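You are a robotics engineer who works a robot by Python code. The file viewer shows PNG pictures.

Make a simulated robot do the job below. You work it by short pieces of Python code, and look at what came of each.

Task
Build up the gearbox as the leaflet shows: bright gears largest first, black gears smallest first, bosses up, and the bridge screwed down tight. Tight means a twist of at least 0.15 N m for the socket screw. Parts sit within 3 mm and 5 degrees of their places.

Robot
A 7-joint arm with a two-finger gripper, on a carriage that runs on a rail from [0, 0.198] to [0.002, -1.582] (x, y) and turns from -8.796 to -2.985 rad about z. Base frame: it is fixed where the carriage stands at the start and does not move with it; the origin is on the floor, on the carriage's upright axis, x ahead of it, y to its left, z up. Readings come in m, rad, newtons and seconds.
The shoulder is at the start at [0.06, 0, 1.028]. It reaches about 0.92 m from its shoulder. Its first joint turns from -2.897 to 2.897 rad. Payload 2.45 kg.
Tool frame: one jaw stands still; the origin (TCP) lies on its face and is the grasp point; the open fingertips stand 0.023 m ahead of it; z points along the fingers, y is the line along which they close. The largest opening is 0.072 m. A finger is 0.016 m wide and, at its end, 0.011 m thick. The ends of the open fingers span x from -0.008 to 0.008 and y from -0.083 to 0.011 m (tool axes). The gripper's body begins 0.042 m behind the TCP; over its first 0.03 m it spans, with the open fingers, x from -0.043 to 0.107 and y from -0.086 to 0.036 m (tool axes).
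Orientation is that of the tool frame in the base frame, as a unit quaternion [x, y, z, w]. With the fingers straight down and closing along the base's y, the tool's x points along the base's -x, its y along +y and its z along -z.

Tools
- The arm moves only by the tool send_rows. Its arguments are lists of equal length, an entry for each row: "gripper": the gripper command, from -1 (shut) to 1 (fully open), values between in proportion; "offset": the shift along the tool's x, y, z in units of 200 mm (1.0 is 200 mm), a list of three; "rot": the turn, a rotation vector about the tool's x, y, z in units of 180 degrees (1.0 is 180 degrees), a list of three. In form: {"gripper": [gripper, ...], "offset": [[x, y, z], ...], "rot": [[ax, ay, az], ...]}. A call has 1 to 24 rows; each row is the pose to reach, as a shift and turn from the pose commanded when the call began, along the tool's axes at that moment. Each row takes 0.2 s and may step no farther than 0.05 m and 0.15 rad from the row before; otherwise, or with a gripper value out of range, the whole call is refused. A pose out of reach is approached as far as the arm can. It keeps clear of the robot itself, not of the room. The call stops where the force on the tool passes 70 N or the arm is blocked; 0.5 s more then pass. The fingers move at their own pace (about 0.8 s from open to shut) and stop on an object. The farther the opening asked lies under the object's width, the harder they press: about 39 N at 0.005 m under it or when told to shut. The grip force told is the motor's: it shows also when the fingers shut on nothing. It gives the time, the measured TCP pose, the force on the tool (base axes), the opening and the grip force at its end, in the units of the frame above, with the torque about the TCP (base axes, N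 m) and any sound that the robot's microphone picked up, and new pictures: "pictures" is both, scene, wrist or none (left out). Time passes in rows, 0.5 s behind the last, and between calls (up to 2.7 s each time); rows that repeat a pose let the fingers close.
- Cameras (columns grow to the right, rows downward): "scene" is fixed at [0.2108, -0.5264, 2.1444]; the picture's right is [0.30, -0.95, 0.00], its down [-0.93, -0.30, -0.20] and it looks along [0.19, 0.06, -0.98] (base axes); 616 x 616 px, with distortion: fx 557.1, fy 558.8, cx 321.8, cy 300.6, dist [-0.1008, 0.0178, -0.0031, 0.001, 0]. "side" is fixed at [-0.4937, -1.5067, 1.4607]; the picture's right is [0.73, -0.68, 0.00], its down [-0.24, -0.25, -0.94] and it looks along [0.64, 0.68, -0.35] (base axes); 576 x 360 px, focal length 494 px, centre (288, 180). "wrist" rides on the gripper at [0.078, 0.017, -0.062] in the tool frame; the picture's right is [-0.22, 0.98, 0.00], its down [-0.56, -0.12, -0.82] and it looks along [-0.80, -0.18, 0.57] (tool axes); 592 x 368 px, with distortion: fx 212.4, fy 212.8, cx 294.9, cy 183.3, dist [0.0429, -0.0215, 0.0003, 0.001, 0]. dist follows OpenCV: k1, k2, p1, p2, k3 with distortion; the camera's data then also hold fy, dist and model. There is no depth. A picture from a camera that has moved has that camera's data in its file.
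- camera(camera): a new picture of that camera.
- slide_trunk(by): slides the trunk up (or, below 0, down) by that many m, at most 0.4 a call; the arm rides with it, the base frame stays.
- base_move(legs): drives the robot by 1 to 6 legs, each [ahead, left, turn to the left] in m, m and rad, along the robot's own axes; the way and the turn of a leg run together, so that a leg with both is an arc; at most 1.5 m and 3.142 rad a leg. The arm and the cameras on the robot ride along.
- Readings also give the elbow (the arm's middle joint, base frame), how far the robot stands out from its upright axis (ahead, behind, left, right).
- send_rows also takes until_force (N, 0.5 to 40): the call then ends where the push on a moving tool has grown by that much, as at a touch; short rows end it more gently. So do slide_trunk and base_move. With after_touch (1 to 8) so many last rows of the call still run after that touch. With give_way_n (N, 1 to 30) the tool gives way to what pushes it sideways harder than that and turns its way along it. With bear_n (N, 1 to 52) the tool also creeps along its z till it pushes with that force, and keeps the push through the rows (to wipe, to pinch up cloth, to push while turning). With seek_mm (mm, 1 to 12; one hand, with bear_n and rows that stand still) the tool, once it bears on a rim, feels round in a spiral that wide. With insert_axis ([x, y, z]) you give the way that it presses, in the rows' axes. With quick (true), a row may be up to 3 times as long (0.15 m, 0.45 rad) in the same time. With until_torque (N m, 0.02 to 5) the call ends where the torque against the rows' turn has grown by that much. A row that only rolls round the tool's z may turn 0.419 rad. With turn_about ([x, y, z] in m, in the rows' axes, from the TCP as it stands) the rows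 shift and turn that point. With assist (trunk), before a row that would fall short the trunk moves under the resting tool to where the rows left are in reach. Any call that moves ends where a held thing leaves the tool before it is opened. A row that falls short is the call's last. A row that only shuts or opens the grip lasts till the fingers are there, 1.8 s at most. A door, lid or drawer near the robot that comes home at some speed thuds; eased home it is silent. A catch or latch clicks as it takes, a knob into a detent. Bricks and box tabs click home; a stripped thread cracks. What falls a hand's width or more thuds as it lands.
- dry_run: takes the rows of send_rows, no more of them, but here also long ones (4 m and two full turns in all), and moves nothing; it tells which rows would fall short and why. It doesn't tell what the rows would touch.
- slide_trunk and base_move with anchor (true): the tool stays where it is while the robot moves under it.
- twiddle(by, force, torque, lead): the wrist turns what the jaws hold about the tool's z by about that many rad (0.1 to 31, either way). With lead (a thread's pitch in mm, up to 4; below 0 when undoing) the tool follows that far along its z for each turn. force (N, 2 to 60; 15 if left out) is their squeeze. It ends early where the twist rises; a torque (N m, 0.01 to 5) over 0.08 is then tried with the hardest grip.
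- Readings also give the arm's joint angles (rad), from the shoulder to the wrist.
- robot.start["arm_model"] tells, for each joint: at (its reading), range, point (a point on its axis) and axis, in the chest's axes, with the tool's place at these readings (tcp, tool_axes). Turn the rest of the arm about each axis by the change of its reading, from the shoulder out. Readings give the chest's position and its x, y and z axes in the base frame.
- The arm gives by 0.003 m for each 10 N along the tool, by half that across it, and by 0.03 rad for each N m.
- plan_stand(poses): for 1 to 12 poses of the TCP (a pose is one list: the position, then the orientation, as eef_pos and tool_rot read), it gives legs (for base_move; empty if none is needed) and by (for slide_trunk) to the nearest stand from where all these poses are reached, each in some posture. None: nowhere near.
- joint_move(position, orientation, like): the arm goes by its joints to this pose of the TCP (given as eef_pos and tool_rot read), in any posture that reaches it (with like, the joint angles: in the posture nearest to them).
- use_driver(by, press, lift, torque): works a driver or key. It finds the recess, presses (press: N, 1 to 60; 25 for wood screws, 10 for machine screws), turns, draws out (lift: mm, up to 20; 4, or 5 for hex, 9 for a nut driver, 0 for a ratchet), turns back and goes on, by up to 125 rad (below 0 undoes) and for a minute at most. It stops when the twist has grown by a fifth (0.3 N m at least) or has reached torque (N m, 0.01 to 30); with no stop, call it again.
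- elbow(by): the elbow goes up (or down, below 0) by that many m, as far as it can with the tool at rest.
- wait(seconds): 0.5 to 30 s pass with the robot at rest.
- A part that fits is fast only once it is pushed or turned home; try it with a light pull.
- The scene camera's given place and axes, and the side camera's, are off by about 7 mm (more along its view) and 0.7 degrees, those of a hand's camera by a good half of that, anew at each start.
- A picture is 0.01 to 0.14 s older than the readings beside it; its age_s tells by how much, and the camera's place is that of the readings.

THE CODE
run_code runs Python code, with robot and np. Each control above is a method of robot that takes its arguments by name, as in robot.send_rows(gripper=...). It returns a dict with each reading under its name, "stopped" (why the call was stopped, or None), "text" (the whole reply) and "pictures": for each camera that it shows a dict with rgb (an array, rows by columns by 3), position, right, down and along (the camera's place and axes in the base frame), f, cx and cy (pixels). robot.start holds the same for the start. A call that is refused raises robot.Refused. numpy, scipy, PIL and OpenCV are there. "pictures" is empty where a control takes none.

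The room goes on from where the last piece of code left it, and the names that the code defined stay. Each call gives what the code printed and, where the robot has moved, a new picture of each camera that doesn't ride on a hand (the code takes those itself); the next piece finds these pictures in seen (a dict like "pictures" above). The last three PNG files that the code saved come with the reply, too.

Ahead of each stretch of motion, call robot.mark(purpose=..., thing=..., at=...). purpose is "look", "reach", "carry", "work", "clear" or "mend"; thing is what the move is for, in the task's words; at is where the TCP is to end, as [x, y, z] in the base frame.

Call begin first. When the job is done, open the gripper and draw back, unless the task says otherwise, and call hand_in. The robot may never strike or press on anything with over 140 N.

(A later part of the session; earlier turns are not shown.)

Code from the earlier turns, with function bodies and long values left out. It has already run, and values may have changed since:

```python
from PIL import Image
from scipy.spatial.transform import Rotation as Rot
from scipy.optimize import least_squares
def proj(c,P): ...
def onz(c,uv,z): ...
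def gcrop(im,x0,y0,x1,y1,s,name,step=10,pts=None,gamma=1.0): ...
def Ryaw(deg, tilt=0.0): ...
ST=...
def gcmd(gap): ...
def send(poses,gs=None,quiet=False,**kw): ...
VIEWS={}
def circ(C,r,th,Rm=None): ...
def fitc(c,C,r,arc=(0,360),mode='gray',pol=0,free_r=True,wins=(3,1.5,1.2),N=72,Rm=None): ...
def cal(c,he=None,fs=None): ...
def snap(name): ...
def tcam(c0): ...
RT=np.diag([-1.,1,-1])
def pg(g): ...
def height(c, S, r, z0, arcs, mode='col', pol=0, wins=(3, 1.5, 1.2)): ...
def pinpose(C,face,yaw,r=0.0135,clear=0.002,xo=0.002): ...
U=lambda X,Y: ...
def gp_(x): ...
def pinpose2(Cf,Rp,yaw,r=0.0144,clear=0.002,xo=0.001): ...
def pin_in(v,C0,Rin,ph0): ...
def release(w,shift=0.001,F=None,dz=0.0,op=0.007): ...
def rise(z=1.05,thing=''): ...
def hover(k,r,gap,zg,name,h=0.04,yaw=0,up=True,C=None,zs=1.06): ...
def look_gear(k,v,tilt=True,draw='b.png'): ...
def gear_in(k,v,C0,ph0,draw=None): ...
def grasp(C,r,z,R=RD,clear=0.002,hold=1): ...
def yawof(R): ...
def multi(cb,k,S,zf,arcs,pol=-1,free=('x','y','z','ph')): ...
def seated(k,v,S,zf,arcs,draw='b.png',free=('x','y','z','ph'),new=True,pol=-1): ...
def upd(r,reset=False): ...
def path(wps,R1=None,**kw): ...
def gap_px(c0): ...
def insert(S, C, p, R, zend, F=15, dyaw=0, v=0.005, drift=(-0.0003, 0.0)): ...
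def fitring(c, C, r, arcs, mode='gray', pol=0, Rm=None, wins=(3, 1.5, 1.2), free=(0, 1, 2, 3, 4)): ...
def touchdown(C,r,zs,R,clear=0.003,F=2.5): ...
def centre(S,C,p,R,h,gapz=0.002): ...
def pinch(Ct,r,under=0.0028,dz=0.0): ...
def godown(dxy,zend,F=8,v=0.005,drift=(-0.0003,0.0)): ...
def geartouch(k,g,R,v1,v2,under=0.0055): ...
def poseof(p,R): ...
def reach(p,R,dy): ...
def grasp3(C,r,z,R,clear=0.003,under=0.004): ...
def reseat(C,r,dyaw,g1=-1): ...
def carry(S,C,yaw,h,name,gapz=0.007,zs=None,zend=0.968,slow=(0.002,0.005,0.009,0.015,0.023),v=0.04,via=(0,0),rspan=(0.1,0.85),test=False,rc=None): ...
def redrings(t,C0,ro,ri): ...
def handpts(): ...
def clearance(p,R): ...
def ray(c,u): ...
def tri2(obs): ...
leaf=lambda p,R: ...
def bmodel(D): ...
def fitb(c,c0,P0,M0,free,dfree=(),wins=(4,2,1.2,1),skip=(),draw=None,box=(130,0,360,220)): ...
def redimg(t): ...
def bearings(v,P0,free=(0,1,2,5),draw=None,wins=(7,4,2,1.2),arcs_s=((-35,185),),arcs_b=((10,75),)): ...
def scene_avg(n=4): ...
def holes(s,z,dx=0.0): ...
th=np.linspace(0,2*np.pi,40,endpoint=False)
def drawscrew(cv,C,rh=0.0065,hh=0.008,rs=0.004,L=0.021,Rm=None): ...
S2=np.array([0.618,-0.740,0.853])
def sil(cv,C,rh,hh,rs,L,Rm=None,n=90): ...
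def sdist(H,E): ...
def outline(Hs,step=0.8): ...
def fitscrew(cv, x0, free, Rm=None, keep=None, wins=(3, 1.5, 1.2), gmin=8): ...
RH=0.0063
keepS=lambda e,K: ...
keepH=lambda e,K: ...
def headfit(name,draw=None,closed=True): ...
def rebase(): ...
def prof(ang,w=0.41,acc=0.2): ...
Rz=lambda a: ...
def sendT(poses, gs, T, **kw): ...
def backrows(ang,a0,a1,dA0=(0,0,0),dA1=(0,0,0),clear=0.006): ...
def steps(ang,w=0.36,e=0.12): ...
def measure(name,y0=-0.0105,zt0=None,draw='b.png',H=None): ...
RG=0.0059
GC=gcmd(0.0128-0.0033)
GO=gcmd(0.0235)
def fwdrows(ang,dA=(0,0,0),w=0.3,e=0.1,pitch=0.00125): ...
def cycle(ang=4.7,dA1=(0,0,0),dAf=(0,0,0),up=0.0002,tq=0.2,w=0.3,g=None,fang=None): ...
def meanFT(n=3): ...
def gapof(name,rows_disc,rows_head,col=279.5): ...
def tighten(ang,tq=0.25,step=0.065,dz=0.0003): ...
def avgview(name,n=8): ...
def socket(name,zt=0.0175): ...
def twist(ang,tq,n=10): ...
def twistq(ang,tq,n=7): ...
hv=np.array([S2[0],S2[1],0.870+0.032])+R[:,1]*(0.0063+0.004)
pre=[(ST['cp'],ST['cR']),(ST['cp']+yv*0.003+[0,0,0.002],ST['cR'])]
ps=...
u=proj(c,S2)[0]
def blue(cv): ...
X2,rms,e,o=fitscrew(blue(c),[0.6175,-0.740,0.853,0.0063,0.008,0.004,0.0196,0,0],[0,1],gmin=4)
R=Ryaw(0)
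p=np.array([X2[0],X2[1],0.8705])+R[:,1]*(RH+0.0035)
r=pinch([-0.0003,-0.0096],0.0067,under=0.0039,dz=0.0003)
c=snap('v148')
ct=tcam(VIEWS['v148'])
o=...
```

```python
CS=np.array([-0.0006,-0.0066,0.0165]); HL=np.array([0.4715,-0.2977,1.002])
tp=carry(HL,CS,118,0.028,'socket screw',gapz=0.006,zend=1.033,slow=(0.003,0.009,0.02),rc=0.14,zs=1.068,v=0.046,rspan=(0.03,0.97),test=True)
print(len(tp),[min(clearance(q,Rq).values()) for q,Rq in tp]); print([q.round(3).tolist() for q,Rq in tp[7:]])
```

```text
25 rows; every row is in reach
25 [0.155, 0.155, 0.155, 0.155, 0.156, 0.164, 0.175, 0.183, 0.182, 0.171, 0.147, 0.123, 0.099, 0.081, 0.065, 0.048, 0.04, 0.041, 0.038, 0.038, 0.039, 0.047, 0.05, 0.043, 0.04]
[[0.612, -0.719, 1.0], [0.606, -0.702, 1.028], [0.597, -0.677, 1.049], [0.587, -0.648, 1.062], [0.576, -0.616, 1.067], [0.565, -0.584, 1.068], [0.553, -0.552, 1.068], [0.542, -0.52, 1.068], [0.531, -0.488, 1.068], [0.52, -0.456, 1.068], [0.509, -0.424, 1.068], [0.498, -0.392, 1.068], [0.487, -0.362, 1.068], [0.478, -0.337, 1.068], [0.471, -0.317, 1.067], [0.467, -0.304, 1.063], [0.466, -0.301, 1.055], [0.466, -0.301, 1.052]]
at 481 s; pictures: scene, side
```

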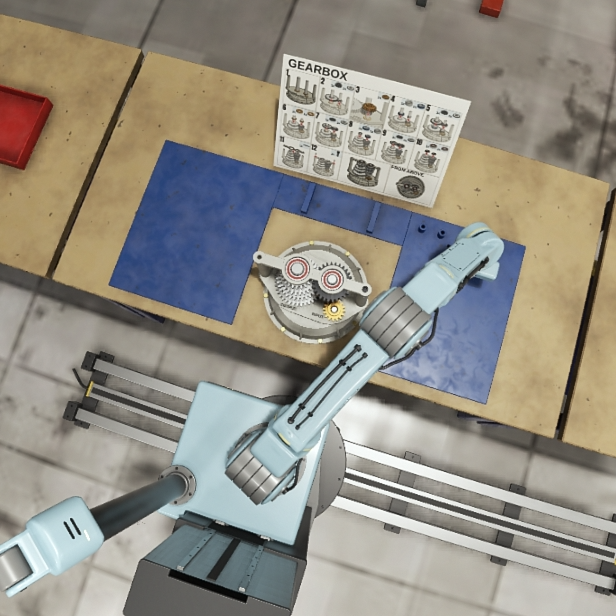

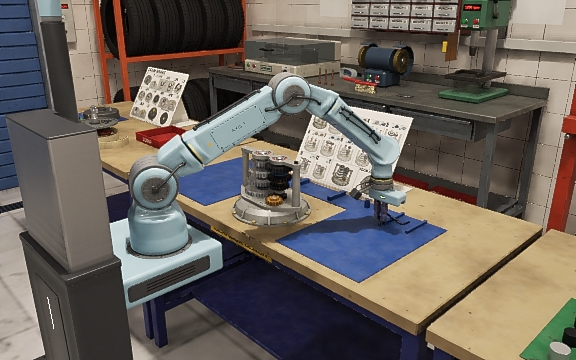

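```python
kw=dict(gapz=0.006,zend=1.033,slow=(0.003,0.010),rc=0.14,zs=1.068,v=0.046,rspan=(0.025,0.975))
tp=carry(HL,CS,115,0.028,'socket screw',test=True,**kw); assert len(tp)<=24
r=carry(HL,CS,115,0.028,'socket screw',**kw); assert not r['stopped']
avgview('v149',4); c=cal(VIEWS['v149']); ct=tcam(VIEWS['v149'])
Image.fromarray(c['rgb']).resize((1184,736),Image.BICUBIC).save('a.png')
gcrop(c['rgb'],245,55,320,155,9,'b.png',pts=proj(c,circ(HL,0.0047,th)),gamma=0.7)
```

```text
23 rows; every row is in reach
23 rows; every row is in reach
t 486.3 p [ 0.4653 -0.2999  1.0514] err [-0.1  0.7 -0.7] rv [ -0.19  -0.06 115.02] F [0.5, 0.0, -0.5] T [0.0, 0.04, 0.02] gap 0.0125 gf 22.3 q [0.086, 0.319, 0.515, 1.963, -0.489, 1.056, -1.752]
at 486 s; pictures: scene, side, a.png, b.png
```

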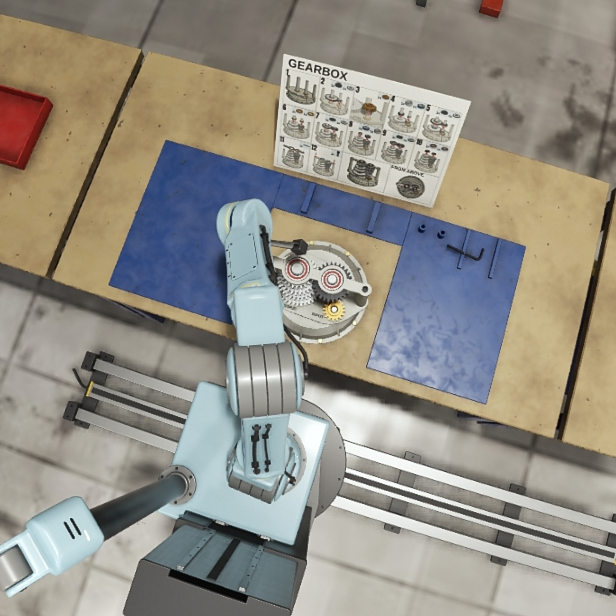

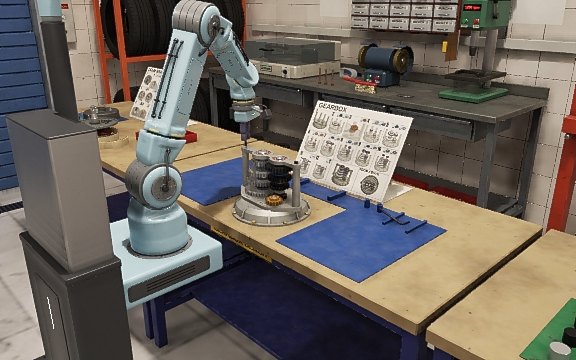

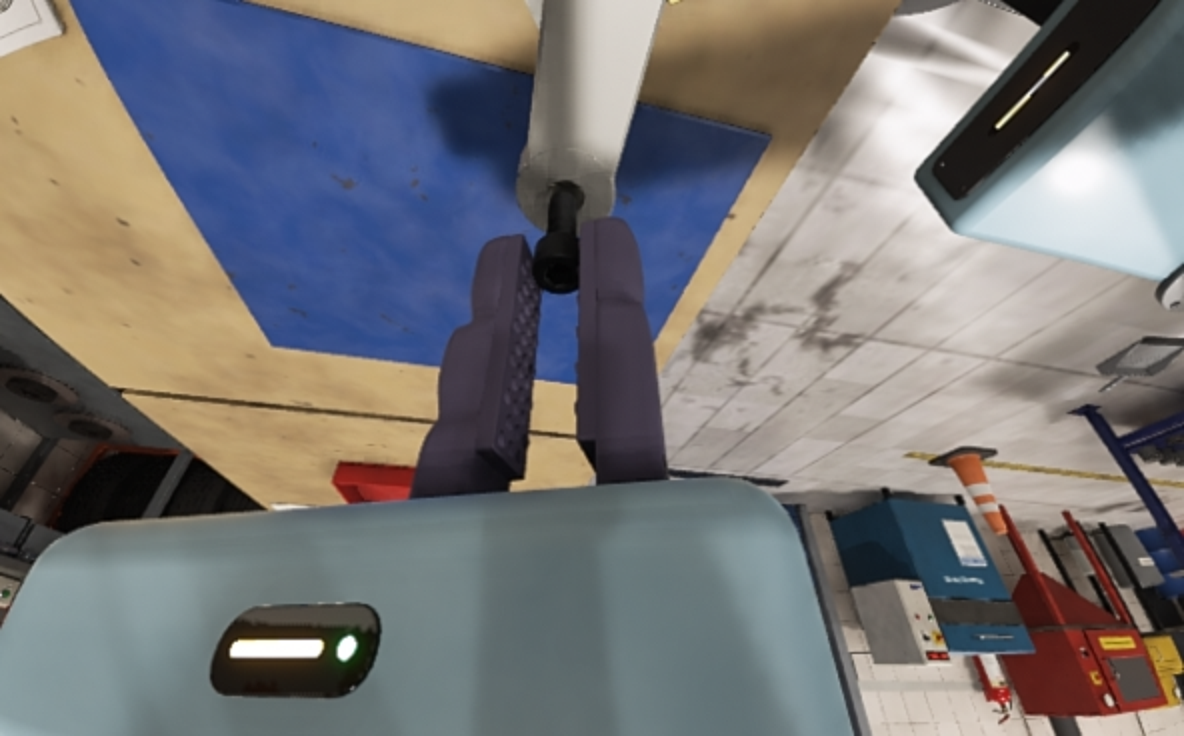

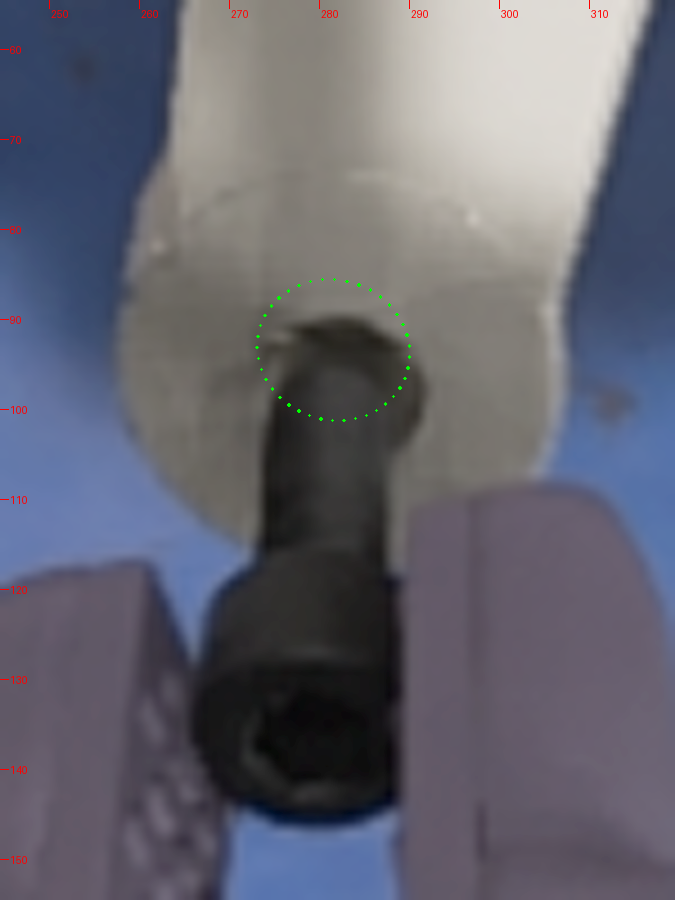

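```python
ct,Rm,zb=headfit('v149'); print(zb, ST['R'].T@(HL-ST['p']))
for dz in (-0.001,0,0.001):
    C0=np.array([-0.0026-dz*0.6,-0.0062,zb+dz])
    f=fitc(ct,C0,0.0047,[(60,215)],'gray',1,Rm=Rm,wins=(2,1.5,1.2),free_r=False)
    g=fitc(ct,f['C'],0.0139,[(265,335),(55,95)],'col',0,Rm=Rm,wins=(2,1.5,1.2))
    g2=fitc(ct,f['C'],0.0139,[(265,335),(55,95)],'col',0,Rm=Rm,wins=(2,1.5,1.2),free_r=False)
    hl=np.array([[262,81.7],[270.3,75.8],[286,74.2],[297,78.7],[305,89]]); W=onz(ct,hl,zb+dz+0.0003)
    so=least_squares(lambda q:np.hypot(W[:,0]-q[0],W[:,1]-q[1])-q[2],[0,-0.0065,0.013])
    print(dz,'hole',(f['C']*1000).round(2),round(f['rms'],2),'end',(g['C']*1000).round(2),round(g['r']*1000,2),(g2['C']*1000).round(2),'chamfer',(so.x*1000).round(2))
C0=np.array([-0.0026,-0.0062,zb]); f=fitc(ct,C0,0.0047,[(60,215)],'gray',1,Rm=Rm,wins=(2,1.5,1.2),free_r=False); g=fitc(ct,f['C'],0.0139,[(265,335),(55,95)],'col',0,Rm=Rm,wins=(2,1.5,1.2))
for zt in (0.0155,0.0165,0.0175):
    x,rms,e,o=fitscrew(ct,[-0.0005-(zt-0.0168)*0.9,-0.007,zt,0.0063,0.008,0.004,0.0198,0,0],[0,1,5,7],Rm=RT,keep=lambda e,K:((K==1)&(e[:,1]>103))|((K==0)&(e[:,1]>140)&(e[:,0]<288)&(e[:,0]>271)))
    M=RT@Rot.from_rotvec([x[7]/0.02,x[8]/0.02,0]).as_matrix(); print((x*1000).round(2),rms,len(e),'tip',((x[:3]-M[:,2]*0.0278)*1000).round(2))
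gcrop(ct['rgb'],250,65,320,150,11,'b.png',pts=np.vstack([f['fit'],g['fit']]),gamma=0.6)
gcrop(VIEWS['v129']['rgb'],250,65,320,150,11,'a.png',gamma=0.6)
```

```text
0.04937276854172991 [ 0.0005 -0.0064  0.0494]
-0.001 hole [-1.33 -5.97 48.37] 0.28 end [-0.88 -6.4  48.38] 14.1 [-1.42 -6.33 48.37] chamfer [-1.84 -6.74 13.89]
0 hole [-1.93 -6.13 49.37] 0.2 end [-1.53 -6.62 49.38] 14.22 [-1.52 -6.93 49.38] chamfer [-2.48 -6.95 14.02]
0.001 hole [-2.51 -6.34 50.37] 0.24 end [-2.1  -6.83 50.38] 14.35 [-3.29 -6.61 50.37] chamfer [-3.12 -7.16 14.14]
[ 0.3  -6.29 15.5   6.3   8.    3.72 19.8  -0.23  0.  ] 0.0738356312235737 51 tip [ 0.3 -6.6 43.3]
[-0.68 -6.64 16.5   6.3   8.    3.78 19.8  -0.19  0.  ] 0.08463476593979383 54 tip [-0.68 -6.91 44.3 ]
[-1.69 -6.91 17.5   6.3   8.    3.83 19.8  -0.25  0.  ] 0.0721217601527657 53 tip [-1.69 -7.26 45.3 ]
at 486 s; pictures: b.png, a.png
```

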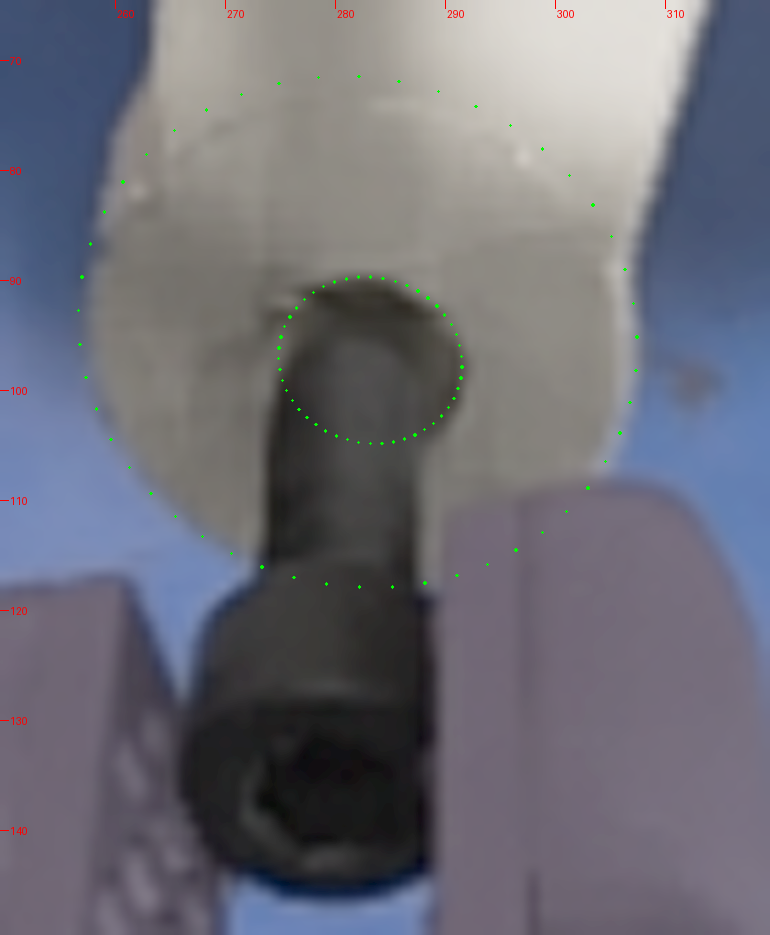

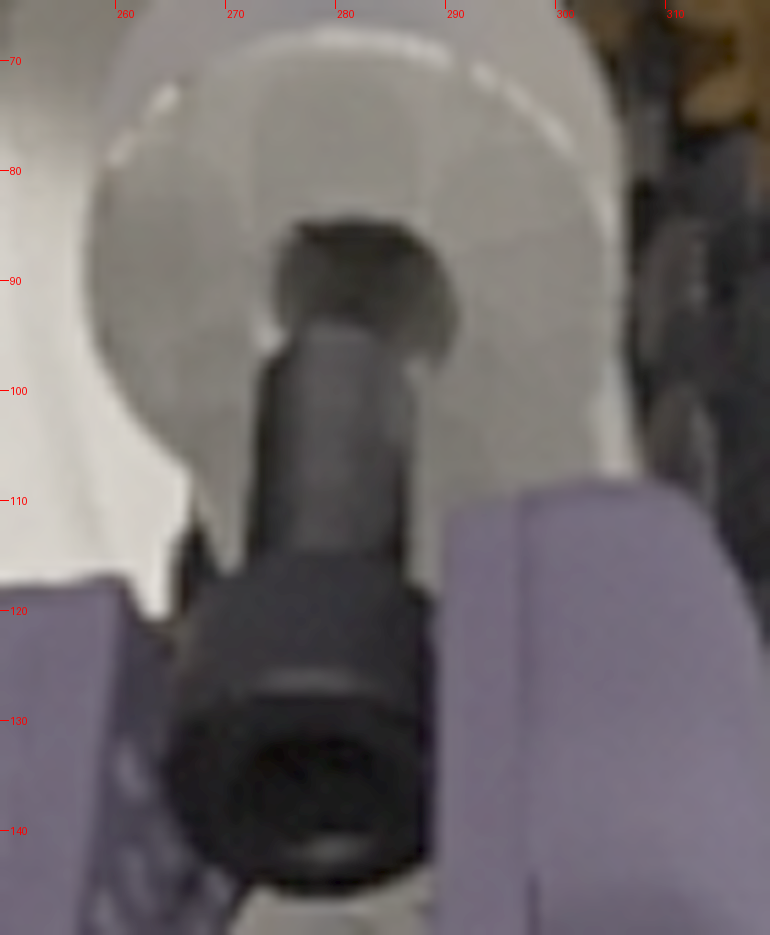

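```python
d=ST['R']@np.array([-0.0012,0.0004,0]); print(d)
robot.mark(purpose='carry',thing='socket screw',at=[float(ST['p'][0]+d[0]),float(ST['p'][1]+d[1]),1.033])
r=godown(d[:2],1.0305,F=4,v=0.003,drift=(0,0))
avgview('v150',3); ct=tcam(VIEWS['v150'])
gcrop(ct['rgb'],240,75,320,155,11,'b.png',gamma=0.6)
```

```text
[-0.0009  0.0009 -0.    ]
t 488.7 p [ 0.4641 -0.2992  1.0329] err [-0.1  0.7 -0.7] rv [ -0.31  -0.1  115.07] F [0.5, 0.2, 0.8] T [-0.01, -0.01, -0.04] gap 0.0125 gf 22.4 q [0.073, 0.346, 0.508, 1.993, -0.49, 0.993, -1.71]
   > stopped in row 9: the force on the tool changed by as much as was asked; the commanded pose now lies on the row's line, as far along as the tool got
at 489 s; pictures: scene, side, b.png
```

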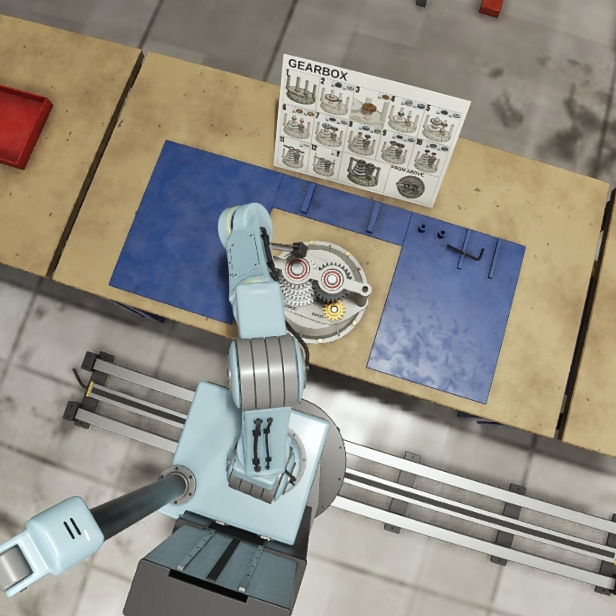

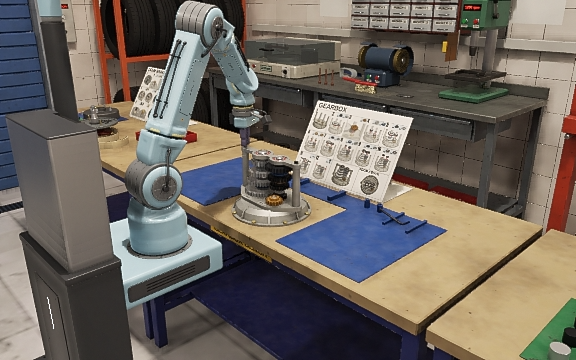

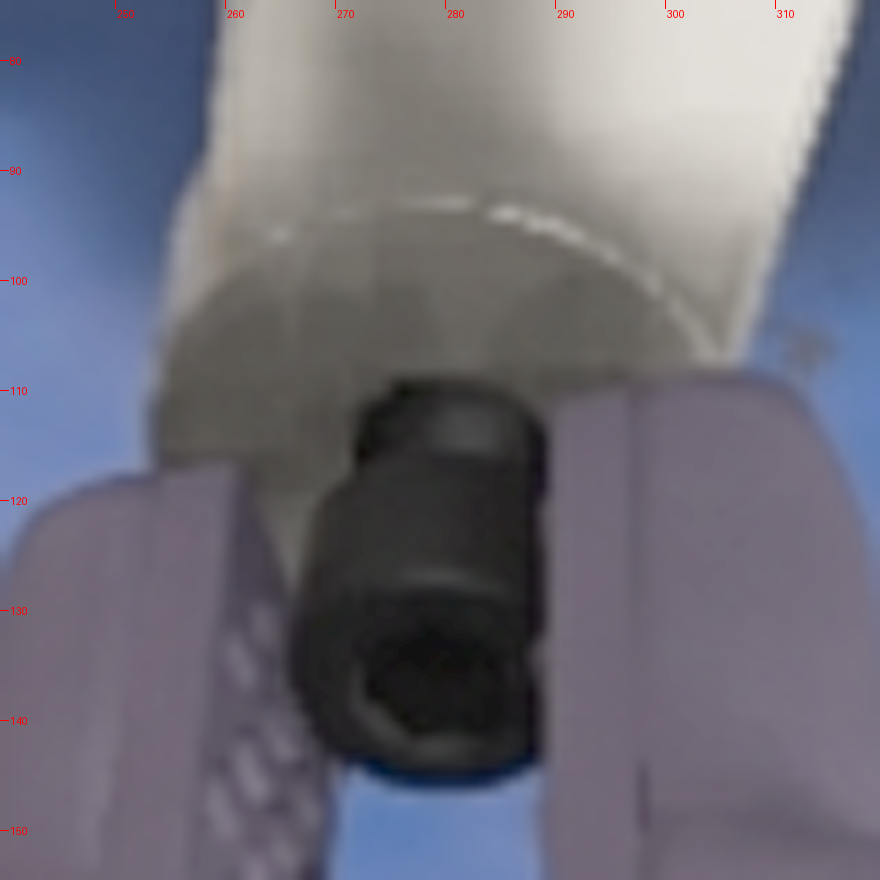

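```python
rebase()
robot.mark(purpose='work',thing='socket screw',at=[0.4715,-0.2977,1.028])
R0=ST['cR']; T=np.array([-0.0003,-RG,0]); A=ST['cp']+R0@T; ps=[]; ang=4.7
Rv=Ryaw(yawof(R0)); tl=Rot.from_matrix(Rv@R0.T).as_rotvec(); print(np.degrees(tl)); P=A+R0[:,2]*0.02
for a in steps(ang,0.25,0.08):
    R=Rot.from_rotvec(tl*min(1,a/1.0)).as_matrix()@R0@Rz(a); ps.append((P-[0,0,0.00125*a/(2*np.pi)+0.0006*min(1,a/0.3)]-R@(T+[0,0,0.02]),R))
print(len(ps))
r=sendT(ps,ST['g'],T,quick=True,until_torque=0.15)
avgview('v151',3); gcrop(VIEWS['v151']['rgb'],240,75,320,155,11,'b.png',gamma=0.6); print(ST['R'][:,2])
```

```text
[ 0.0721  0.2644 -0.0003]
21
t 493.2 p [ 0.4728 -0.302   1.0316] err [ 0.5 -0.3  0.3] rv [  -0.11   -0.01 -154.26] F [-0.6, 1.7, 2.7] T [0.15, 0.07, 0.01] gap 0.0125 gf 22.2 q [-0.738, 0.37, -0.525, 1.965, -0.033, 1.018, 2.513]
[-0.0013 -0.0005 -1.    ]
at 493 s; pictures: scene, side, b.png
```

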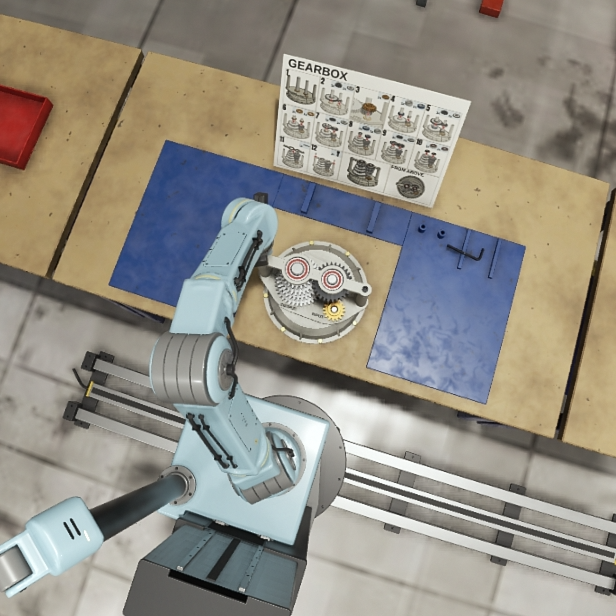

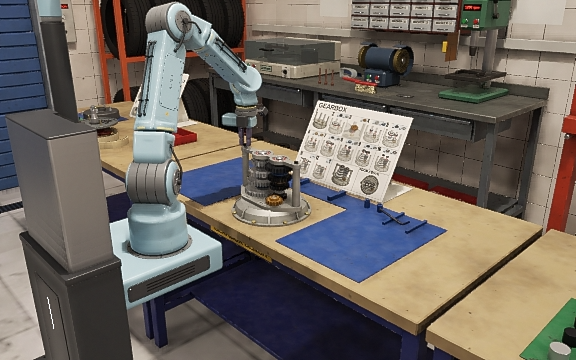

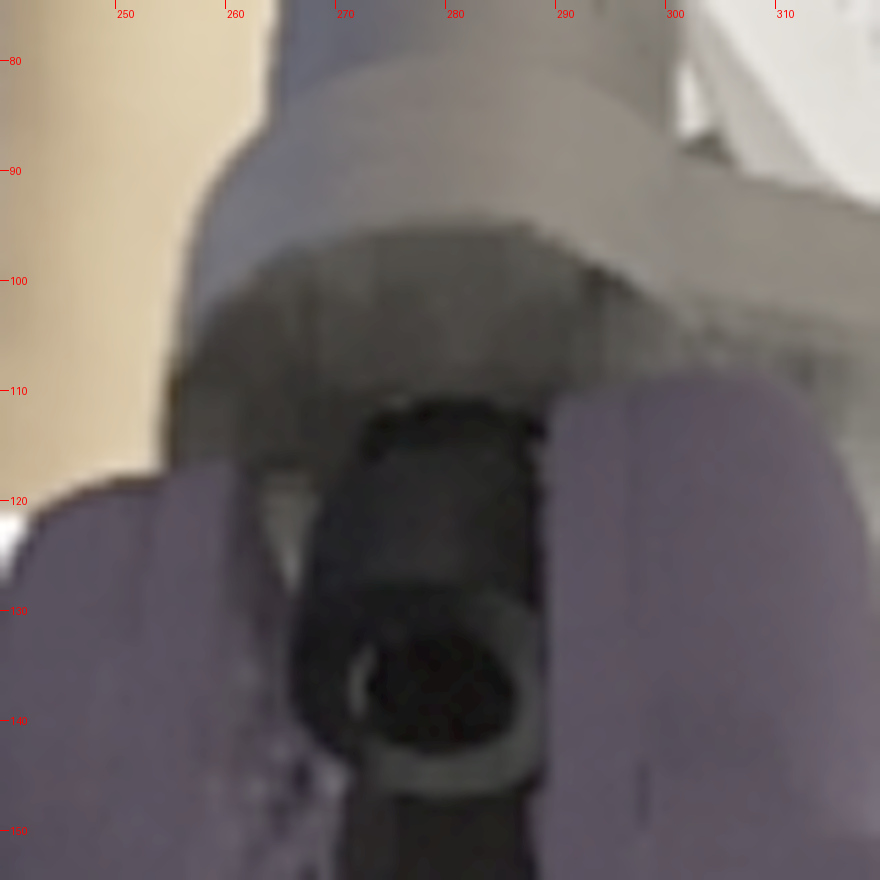

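```python
def regrip(ang=4.7,dA1=(0,0,0),up=0.0002,g=None,a0=None):
    g=GC if g is None else g
    ps,T=backrows(ang,[0,-RG] if a0 is None else a0,[0,-RG],dA0=(0,0,up),dA1=dA1,clear=0.0055)
    r=sendT([(ST['cp'],ST['cR'])]+ps+[ps[-1]],[GO]*(len(ps)+1)+[g],T,quick=True)
    F=np.array(r['contact_force']); assert not r['stopped'] and np.linalg.norm(F)<9 and 0.0105<r['finger_gap']<0.0135
    return r
r=regrip(up=0.0006,a0=[-0.0003,-RG])
avgview('v152',3)
Image.fromarray(np.hstack([np.array(gcrop(VIEWS[n]['rgb'],255,85,305,152,12,None,gamma=0.5)) for n in ('v150','v152')])).save('b.png')
```

```text
t 497.7 p [ 0.4653 -0.3002  1.0313] err [ 1.2 -1.2 -0.7] rv [  0.01   0.16 115.14] F [-1.4, -1.1, 0.3] T [-0.01, 0.03, 0.01] gap 0.012 gf 15.6 q [0.07, 0.351, 0.499, 1.99, -0.49, 1.0, -1.721]
at 498 s; pictures: scene, side, b.png
```

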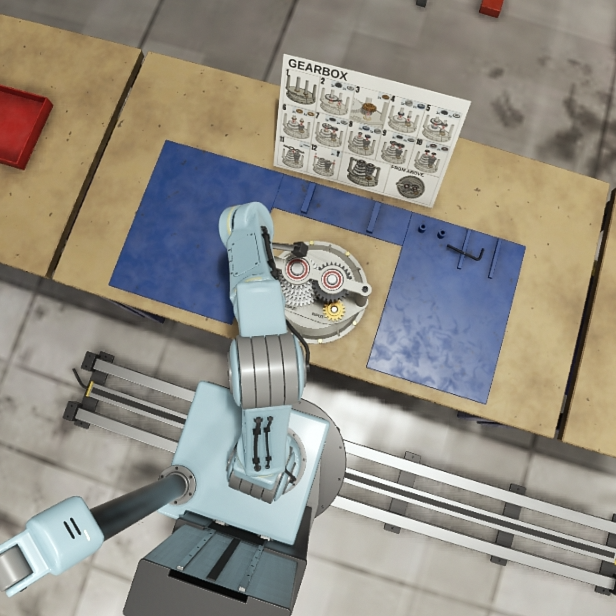

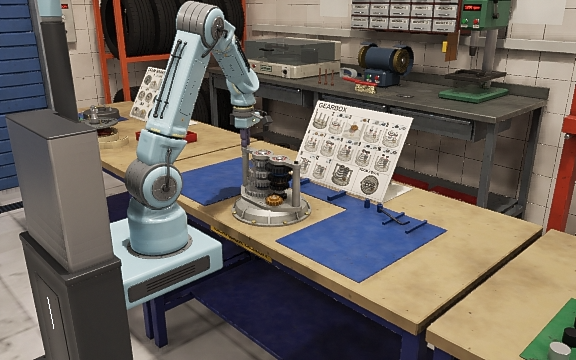

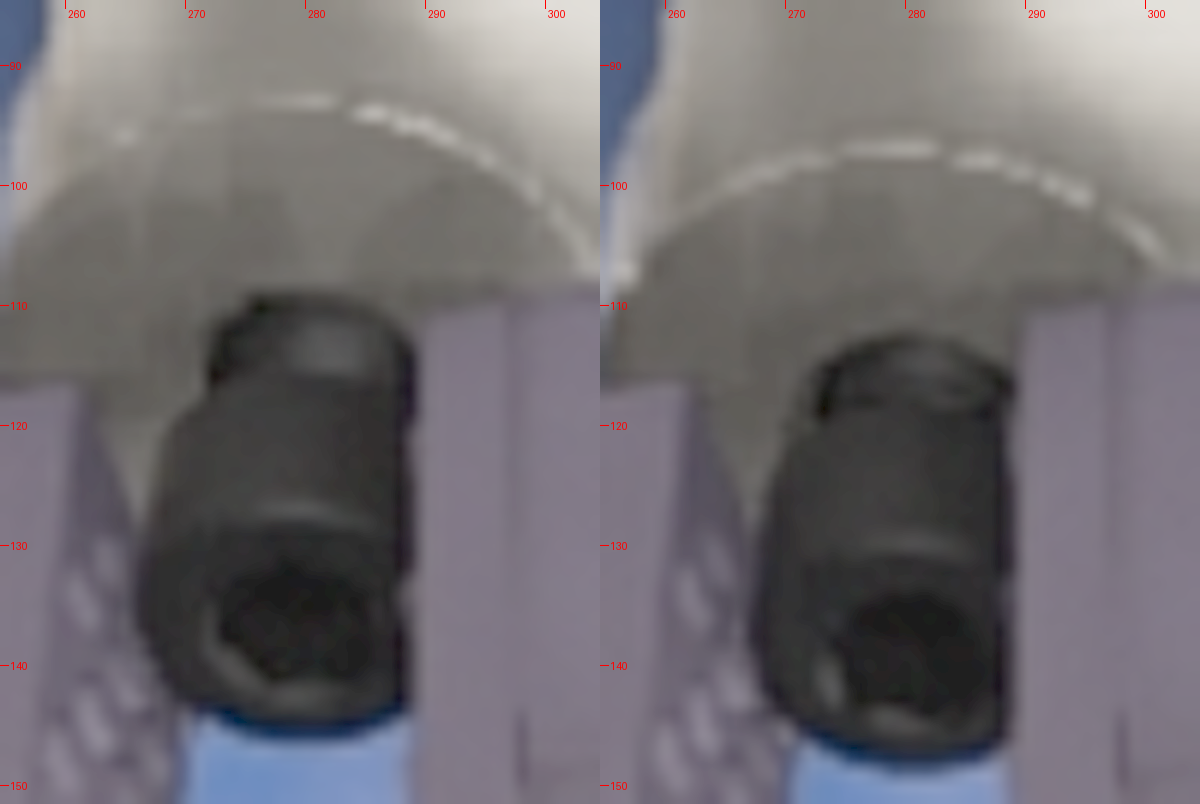

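```python
names=['v151']
for k in range(4):
    if k: regrip(dA1=(-0.0006,0.0009,0),up=0.00035)
    ps,T=fwdrows(4.7,(0,0,0) if k==0 else (0.0006,-0.0009,0))
    r=sendT(ps,GC,T,quick=True,until_torque=0.13)
    avgview('v153_%d'%k,2); names.append('v153_%d'%k)
    if r['stopped']: break
Image.fromarray(np.hstack([np.array(gcrop(VIEWS[n]['rgb'],260,88,298,152,8,None,gamma=0.45)) for n in names])).save('b.png')
```

```text
t 501.7 p [ 0.4729 -0.3018  1.0305] err [ 0.9 -0.  -0.6] rv [  -0.02   -0.11 -154.14] F [1.2, 3.4, -0.1] T [-0.04, -0.02, 0.0] gap 0.012 gf 16.6 q [-0.747, 0.372, -0.536, 1.969, -0.023, 1.007, 2.508]
t 506.5 p [ 0.4639 -0.2985  1.032 ] err [ 0.4 -0.4  0.6] rv [ -0.04   0.15 115.14] F [-0.8, -0.2, -0.5] T [0.01, 0.0, 0.03] gap 0.0124 gf 20.6 q [0.061, 0.349, 0.494, 1.988, -0.487, 1.002, -1.719]
t 510.5 p [ 0.4724 -0.3022  1.031 ] err [ 0.4 -0.5  0.6] rv [  -0.28   -0.06 -154.29] F [-3.7, -1.6, 3.2] T [-0.05, 0.04, 0.02] gap 0.0124 gf 20.4 q [-0.75, 0.375, -0.543, 1.965, -0.023, 1.021, 2.503]
t 515.2 p [ 0.4646 -0.2977  1.0309] err [1.1 0.4 0.1] rv [  0.09   0.26 115.16] F [-0.2, -0.5, 0.5] T [0.0, -0.02, 0.01] gap 0.0115 gf 15.5 q [0.059, 0.351, 0.492, 1.99, -0.487, 1.0, -1.721]
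t 519.2 p [ 0.4724 -0.3025  1.0299] err [ 0.4 -0.7  0. ] rv [  -0.43   -0.07 -154.31] F [-4.3, -1.1, 0.5] T [-0.07, 0.05, 0.03] gap 0.0115 gf 15.7 q [-0.756, 0.377, -0.548, 1.969, -0.017, 1.018, 2.503]
t 523.9 p [ 0.4641 -0.2978  1.0298] err [ 0.6  0.2 -0.4] rv [  0.16   0.37 115.16] F [-2.5, -1.7, -0.2] T [0.01, 0.01, 0.02] gap 0.0125 gf 20.5 q [0.056, 0.353, 0.49, 1.991, -0.487, 0.998, -1.719]
t 527.9 p [ 0.4713 -0.3029  1.0294] err [-0.7 -1.2  0.1] rv [  -0.25    0.   -154.25] F [-3.9, -1.1, 1.2] T [-0.02, 0.18, 0.06] gap 0.0125 gf 21.3 q [-0.756, 0.375, -0.55, 1.974, -0.01, 1.005, 2.499]
at 528 s; pictures: scene, side, b.png
```

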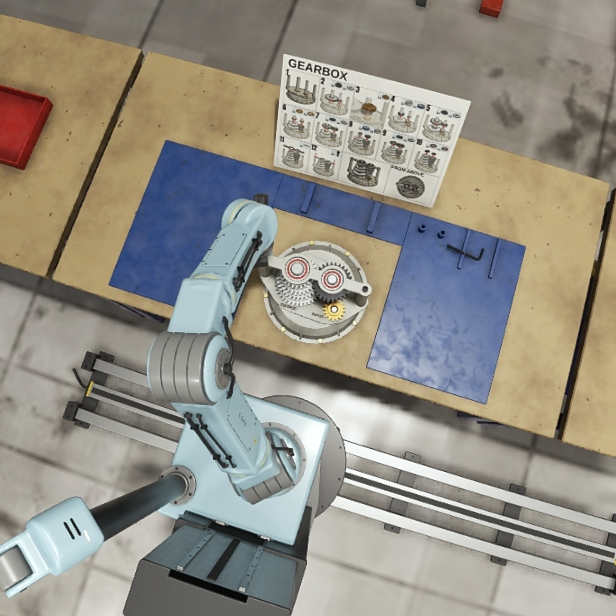

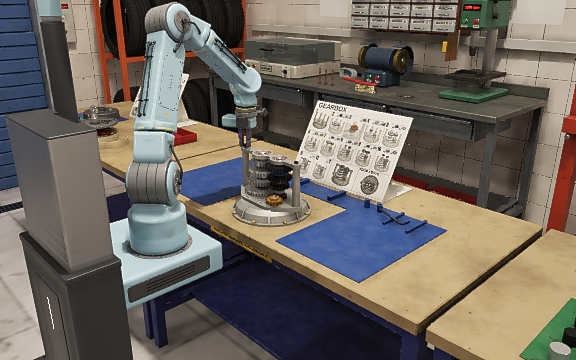

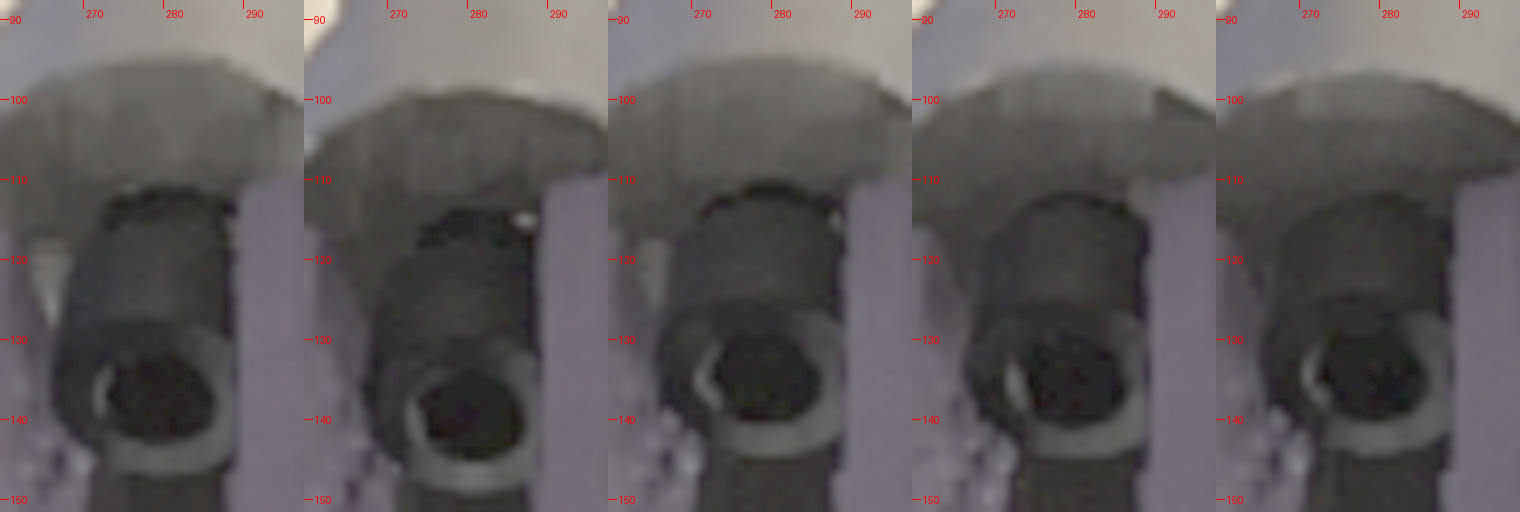

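```python
for k in range(4):
    g=GC if k<2 else -1.0
    regrip(dA1=(-0.0008 if k==0 else -0.0003,0.0009,0),up=0.0005,g=g)
    ps,T=fwdrows(4.7,(0.0002,-0.0010,0),w=0.3 if k<2 else 0.25)
    r=sendT(ps,g,T,quick=True,until_torque=0.13 if k<2 else 0.25)
    avgview('v154_%d'%k,2); names.append('v154_%d'%k)
    if r['stopped']: break
Image.fromarray(np.hstack([np.array(gcrop(VIEWS[n]['rgb'],260,88,298,152,8,None,gamma=0.45)) for n in names[-5:]])).save('b.png')
```

```text
t 532.2 p [ 0.4646 -0.2985  1.0296] err [ 1.3 -0.4 -0.2] rv [  0.17   0.18 115.17] F [-0.9, -0.4, 0.8] T [0.03, -0.05, -0.05] gap 0.0118 gf 15.5 q [0.059, 0.353, 0.492, 1.99, -0.483, 0.997, -1.721]
t 536.2 p [ 0.4722 -0.302   1.029 ] err [ 0.8 -0.1  0.1] rv [  -0.15   -0.05 -154.19] F [0.6, 0.4, 0.4] T [0.01, -0.02, 0.02] gap 0.0118 gf 15.3 q [-0.757, 0.375, -0.548, 1.974, -0.014, 1.004, 2.503]
t 540.9 p [ 0.4649 -0.2989  1.0296] err [ 1.7 -0.7  0.3] rv [ -0.07   0.05 115.22] F [0.1, 0.1, 0.3] T [-0.04, 0.01, 0.02] gap 0.012 gf 23.2 q [0.063, 0.351, 0.492, 1.995, -0.485, 0.986, -1.717]
t 545.7 p [ 0.4757 -0.2982  1.0297] err [ 1.  -0.5  0.1] rv [   0.04   -0.2  -104.74] F [0.7, 0.1, 0.7] T [0.0, -0.02, -0.05] gap 0.0121 gf 20.6 q [-0.597, 0.356, -0.337, 1.958, -0.113, 0.991, 1.749]
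   > stopped in row 15: the torque grew by the amount asked; the commanded pose is now the measured one
at 546 s; pictures: scene, side, b.png
```

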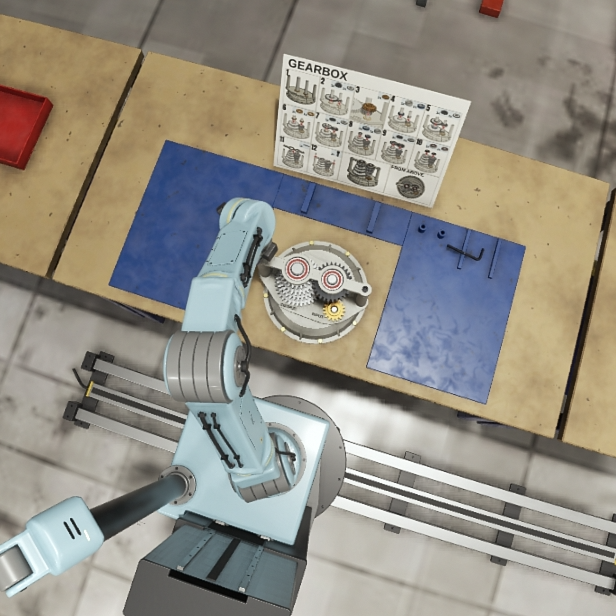

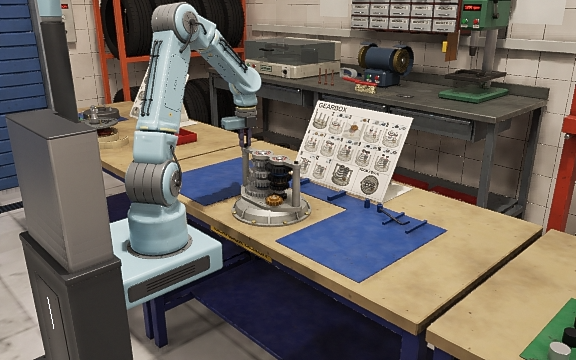

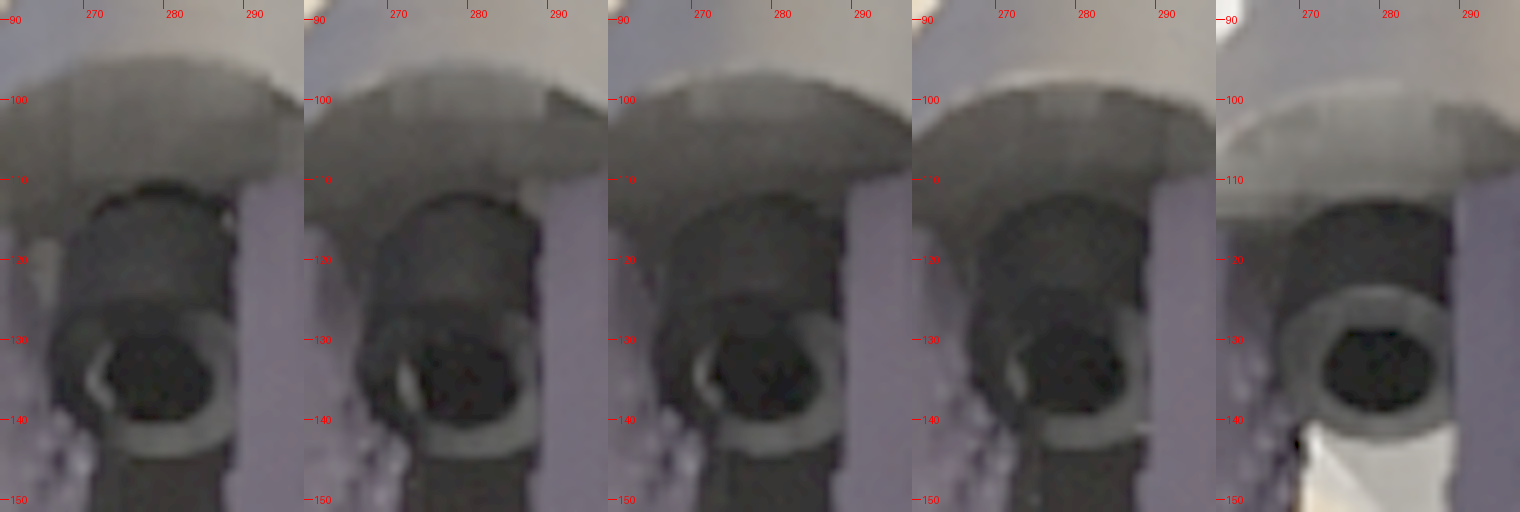

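```python
rebase()
R0=ST['cR']; T=np.array([0,-RG+0.0002,0]); A=ST['cp']+R0@T; ps=[(ST['cp'],R0)]
for k in range(1,7):
    R=R0@Rz(1.05*k/6); ps.append((A-R@T,R))
y0=yawof(ST['R']); r=sendT(ps,-1.0,T,until_torque=0.26,quick=True); print('turned',round((y0-yawof(ST['R'])+180)%360-180,1)); print(r['text'])
avgview('v155',3); gcrop(VIEWS['v155']['rgb'],245,90,315,152,12,'c.png',gamma=0.45)
```

```text
t 548.5 p [ 0.4735 -0.3014  1.029 ] err [0. 0. 0.] rv [  -0.08   -0.47 -147.88] F [0.4, -0.2, 0.6] T [0.01, -0.01, -0.06] gap 0.0117 gf 38.6 q [-0.74, 0.375, -0.524, 1.969, -0.031, 1.004, 2.409]
   > stopped in row 6: the torque grew by the amount asked; the commanded pose is now the measured one
turned 43.1
time_s: 548.5
eef_pos: [0.4739, -0.3016, 1.0302]
tool_rot: [0.961, 0.277, 0.0, 0.003]
contact_force: [0.4, -0.2, 0.6]
torque: [0.01, -0.01, -0.06]
finger_gap: 0.0117
grip_force: 38.6
joint angles: [-0.74, 0.375, -0.524, 1.969, -0.031, 1.004, 2.409]
elbow: [0.2097, -0.3352, 1.3931]
joints allow a turn about the tool's z of: [2.618, -6.283]
trunk travel left (down, up): [-0.511, 0.079]
robot x, y, heading: [-0.0029, -0.4439, 0.005]
stands out: [0.577, 0.228, 0.85, 1.351]
chest position: [0.0009, -0.4418, 1.0278]
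chest axes: [[1.0, 0.0053, 0.0], [-0.0053, 1.0, 0.0], [0.0, 0.0, 1.0]]
stopped in row 6: the torque grew by the amount asked; the commanded pose is now the measured one
at 548 s; pictures: scene, side, c.png
```

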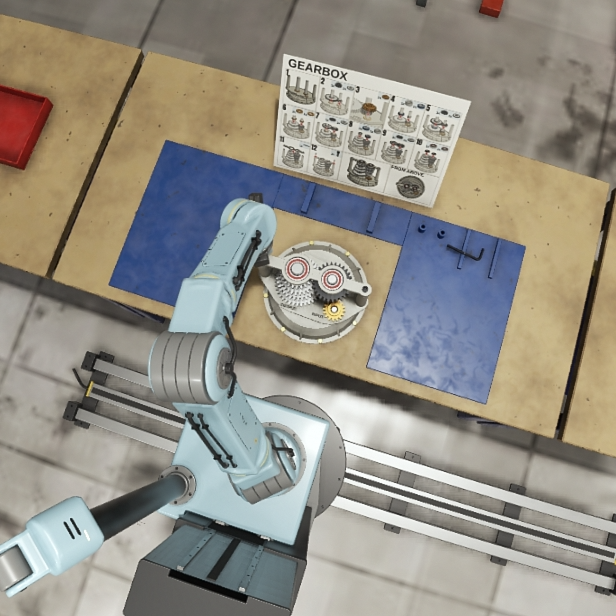

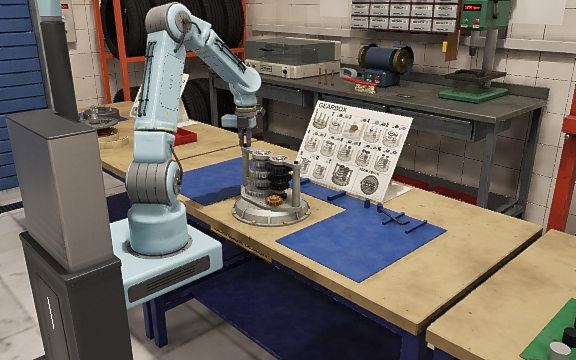

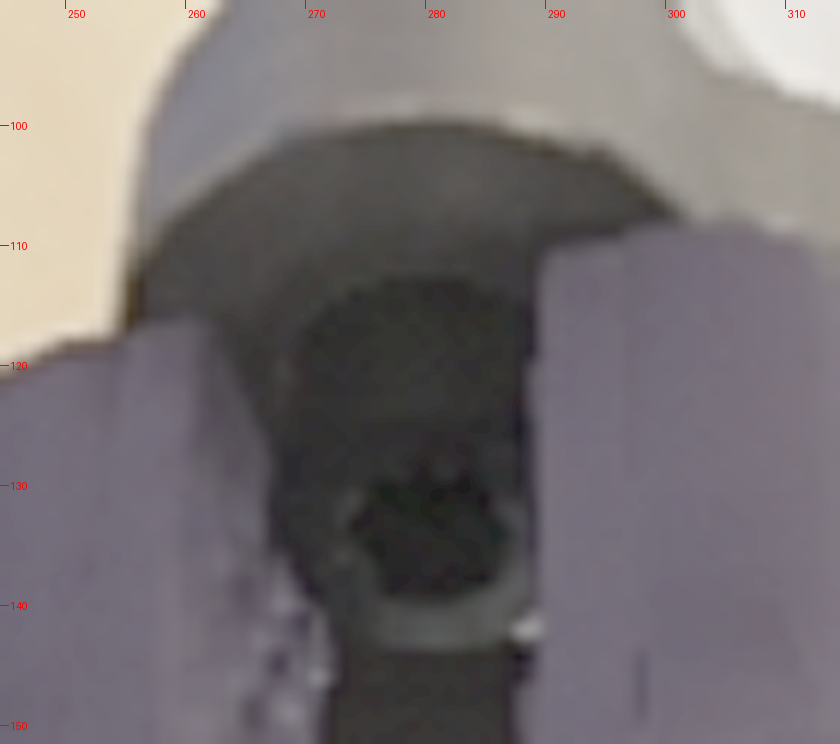

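```python
r=twistq(0.45,0.21,n=3); print(r['text'])
avgview('v156',3); gcrop(VIEWS['v156']['rgb'],245,90,315,152,12,'c.png',gamma=0.45)
```

```text
t 549.2 p [ 0.4731 -0.3017  1.0297] err [0. 0. 0.] rv [  -0.04   -0.45 -151.83] F [0.5, -0.5, 0.1] T [0.07, -0.01, 0.01] gap 0.0117 gf 38.9 q [-0.754, 0.377, -0.543, 1.969, -0.023, 1.005, 2.468]
   > stopped in row 2: the torque grew by the amount asked; the commanded pose is now the measured one
turned 3.9 deg
time_s: 549.2
eef_pos: [0.4735, -0.3018, 1.0302]
tool_rot: [0.97, 0.243, 0.0, 0.003]
contact_force: [0.5, -0.5, 0.1]
torque: [0.07, -0.01, 0.01]
finger_gap: 0.0117
grip_force: 38.9
joint angles: [-0.754, 0.377, -0.543, 1.969, -0.023, 1.005, 2.468]
elbow: [0.2072, -0.3312, 1.3934]
joints allow a turn about the tool's z of: [2.443, -6.283]
trunk travel left (down, up): [-0.511, 0.079]
robot x, y, heading: [-0.0029, -0.4439, 0.005]
stands out: [0.578, 0.228, 0.85, 1.351]
chest position: [0.0008, -0.4418, 1.0278]
chest axes: [[1.0, 0.0053, 0.0], [-0.0053, 1.0, 0.0], [0.0, 0.0, 1.0]]
stopped in row 2: the torque grew by the amount asked; the commanded pose is now the measured one
at 549 s; pictures: scene, side, c.png
```

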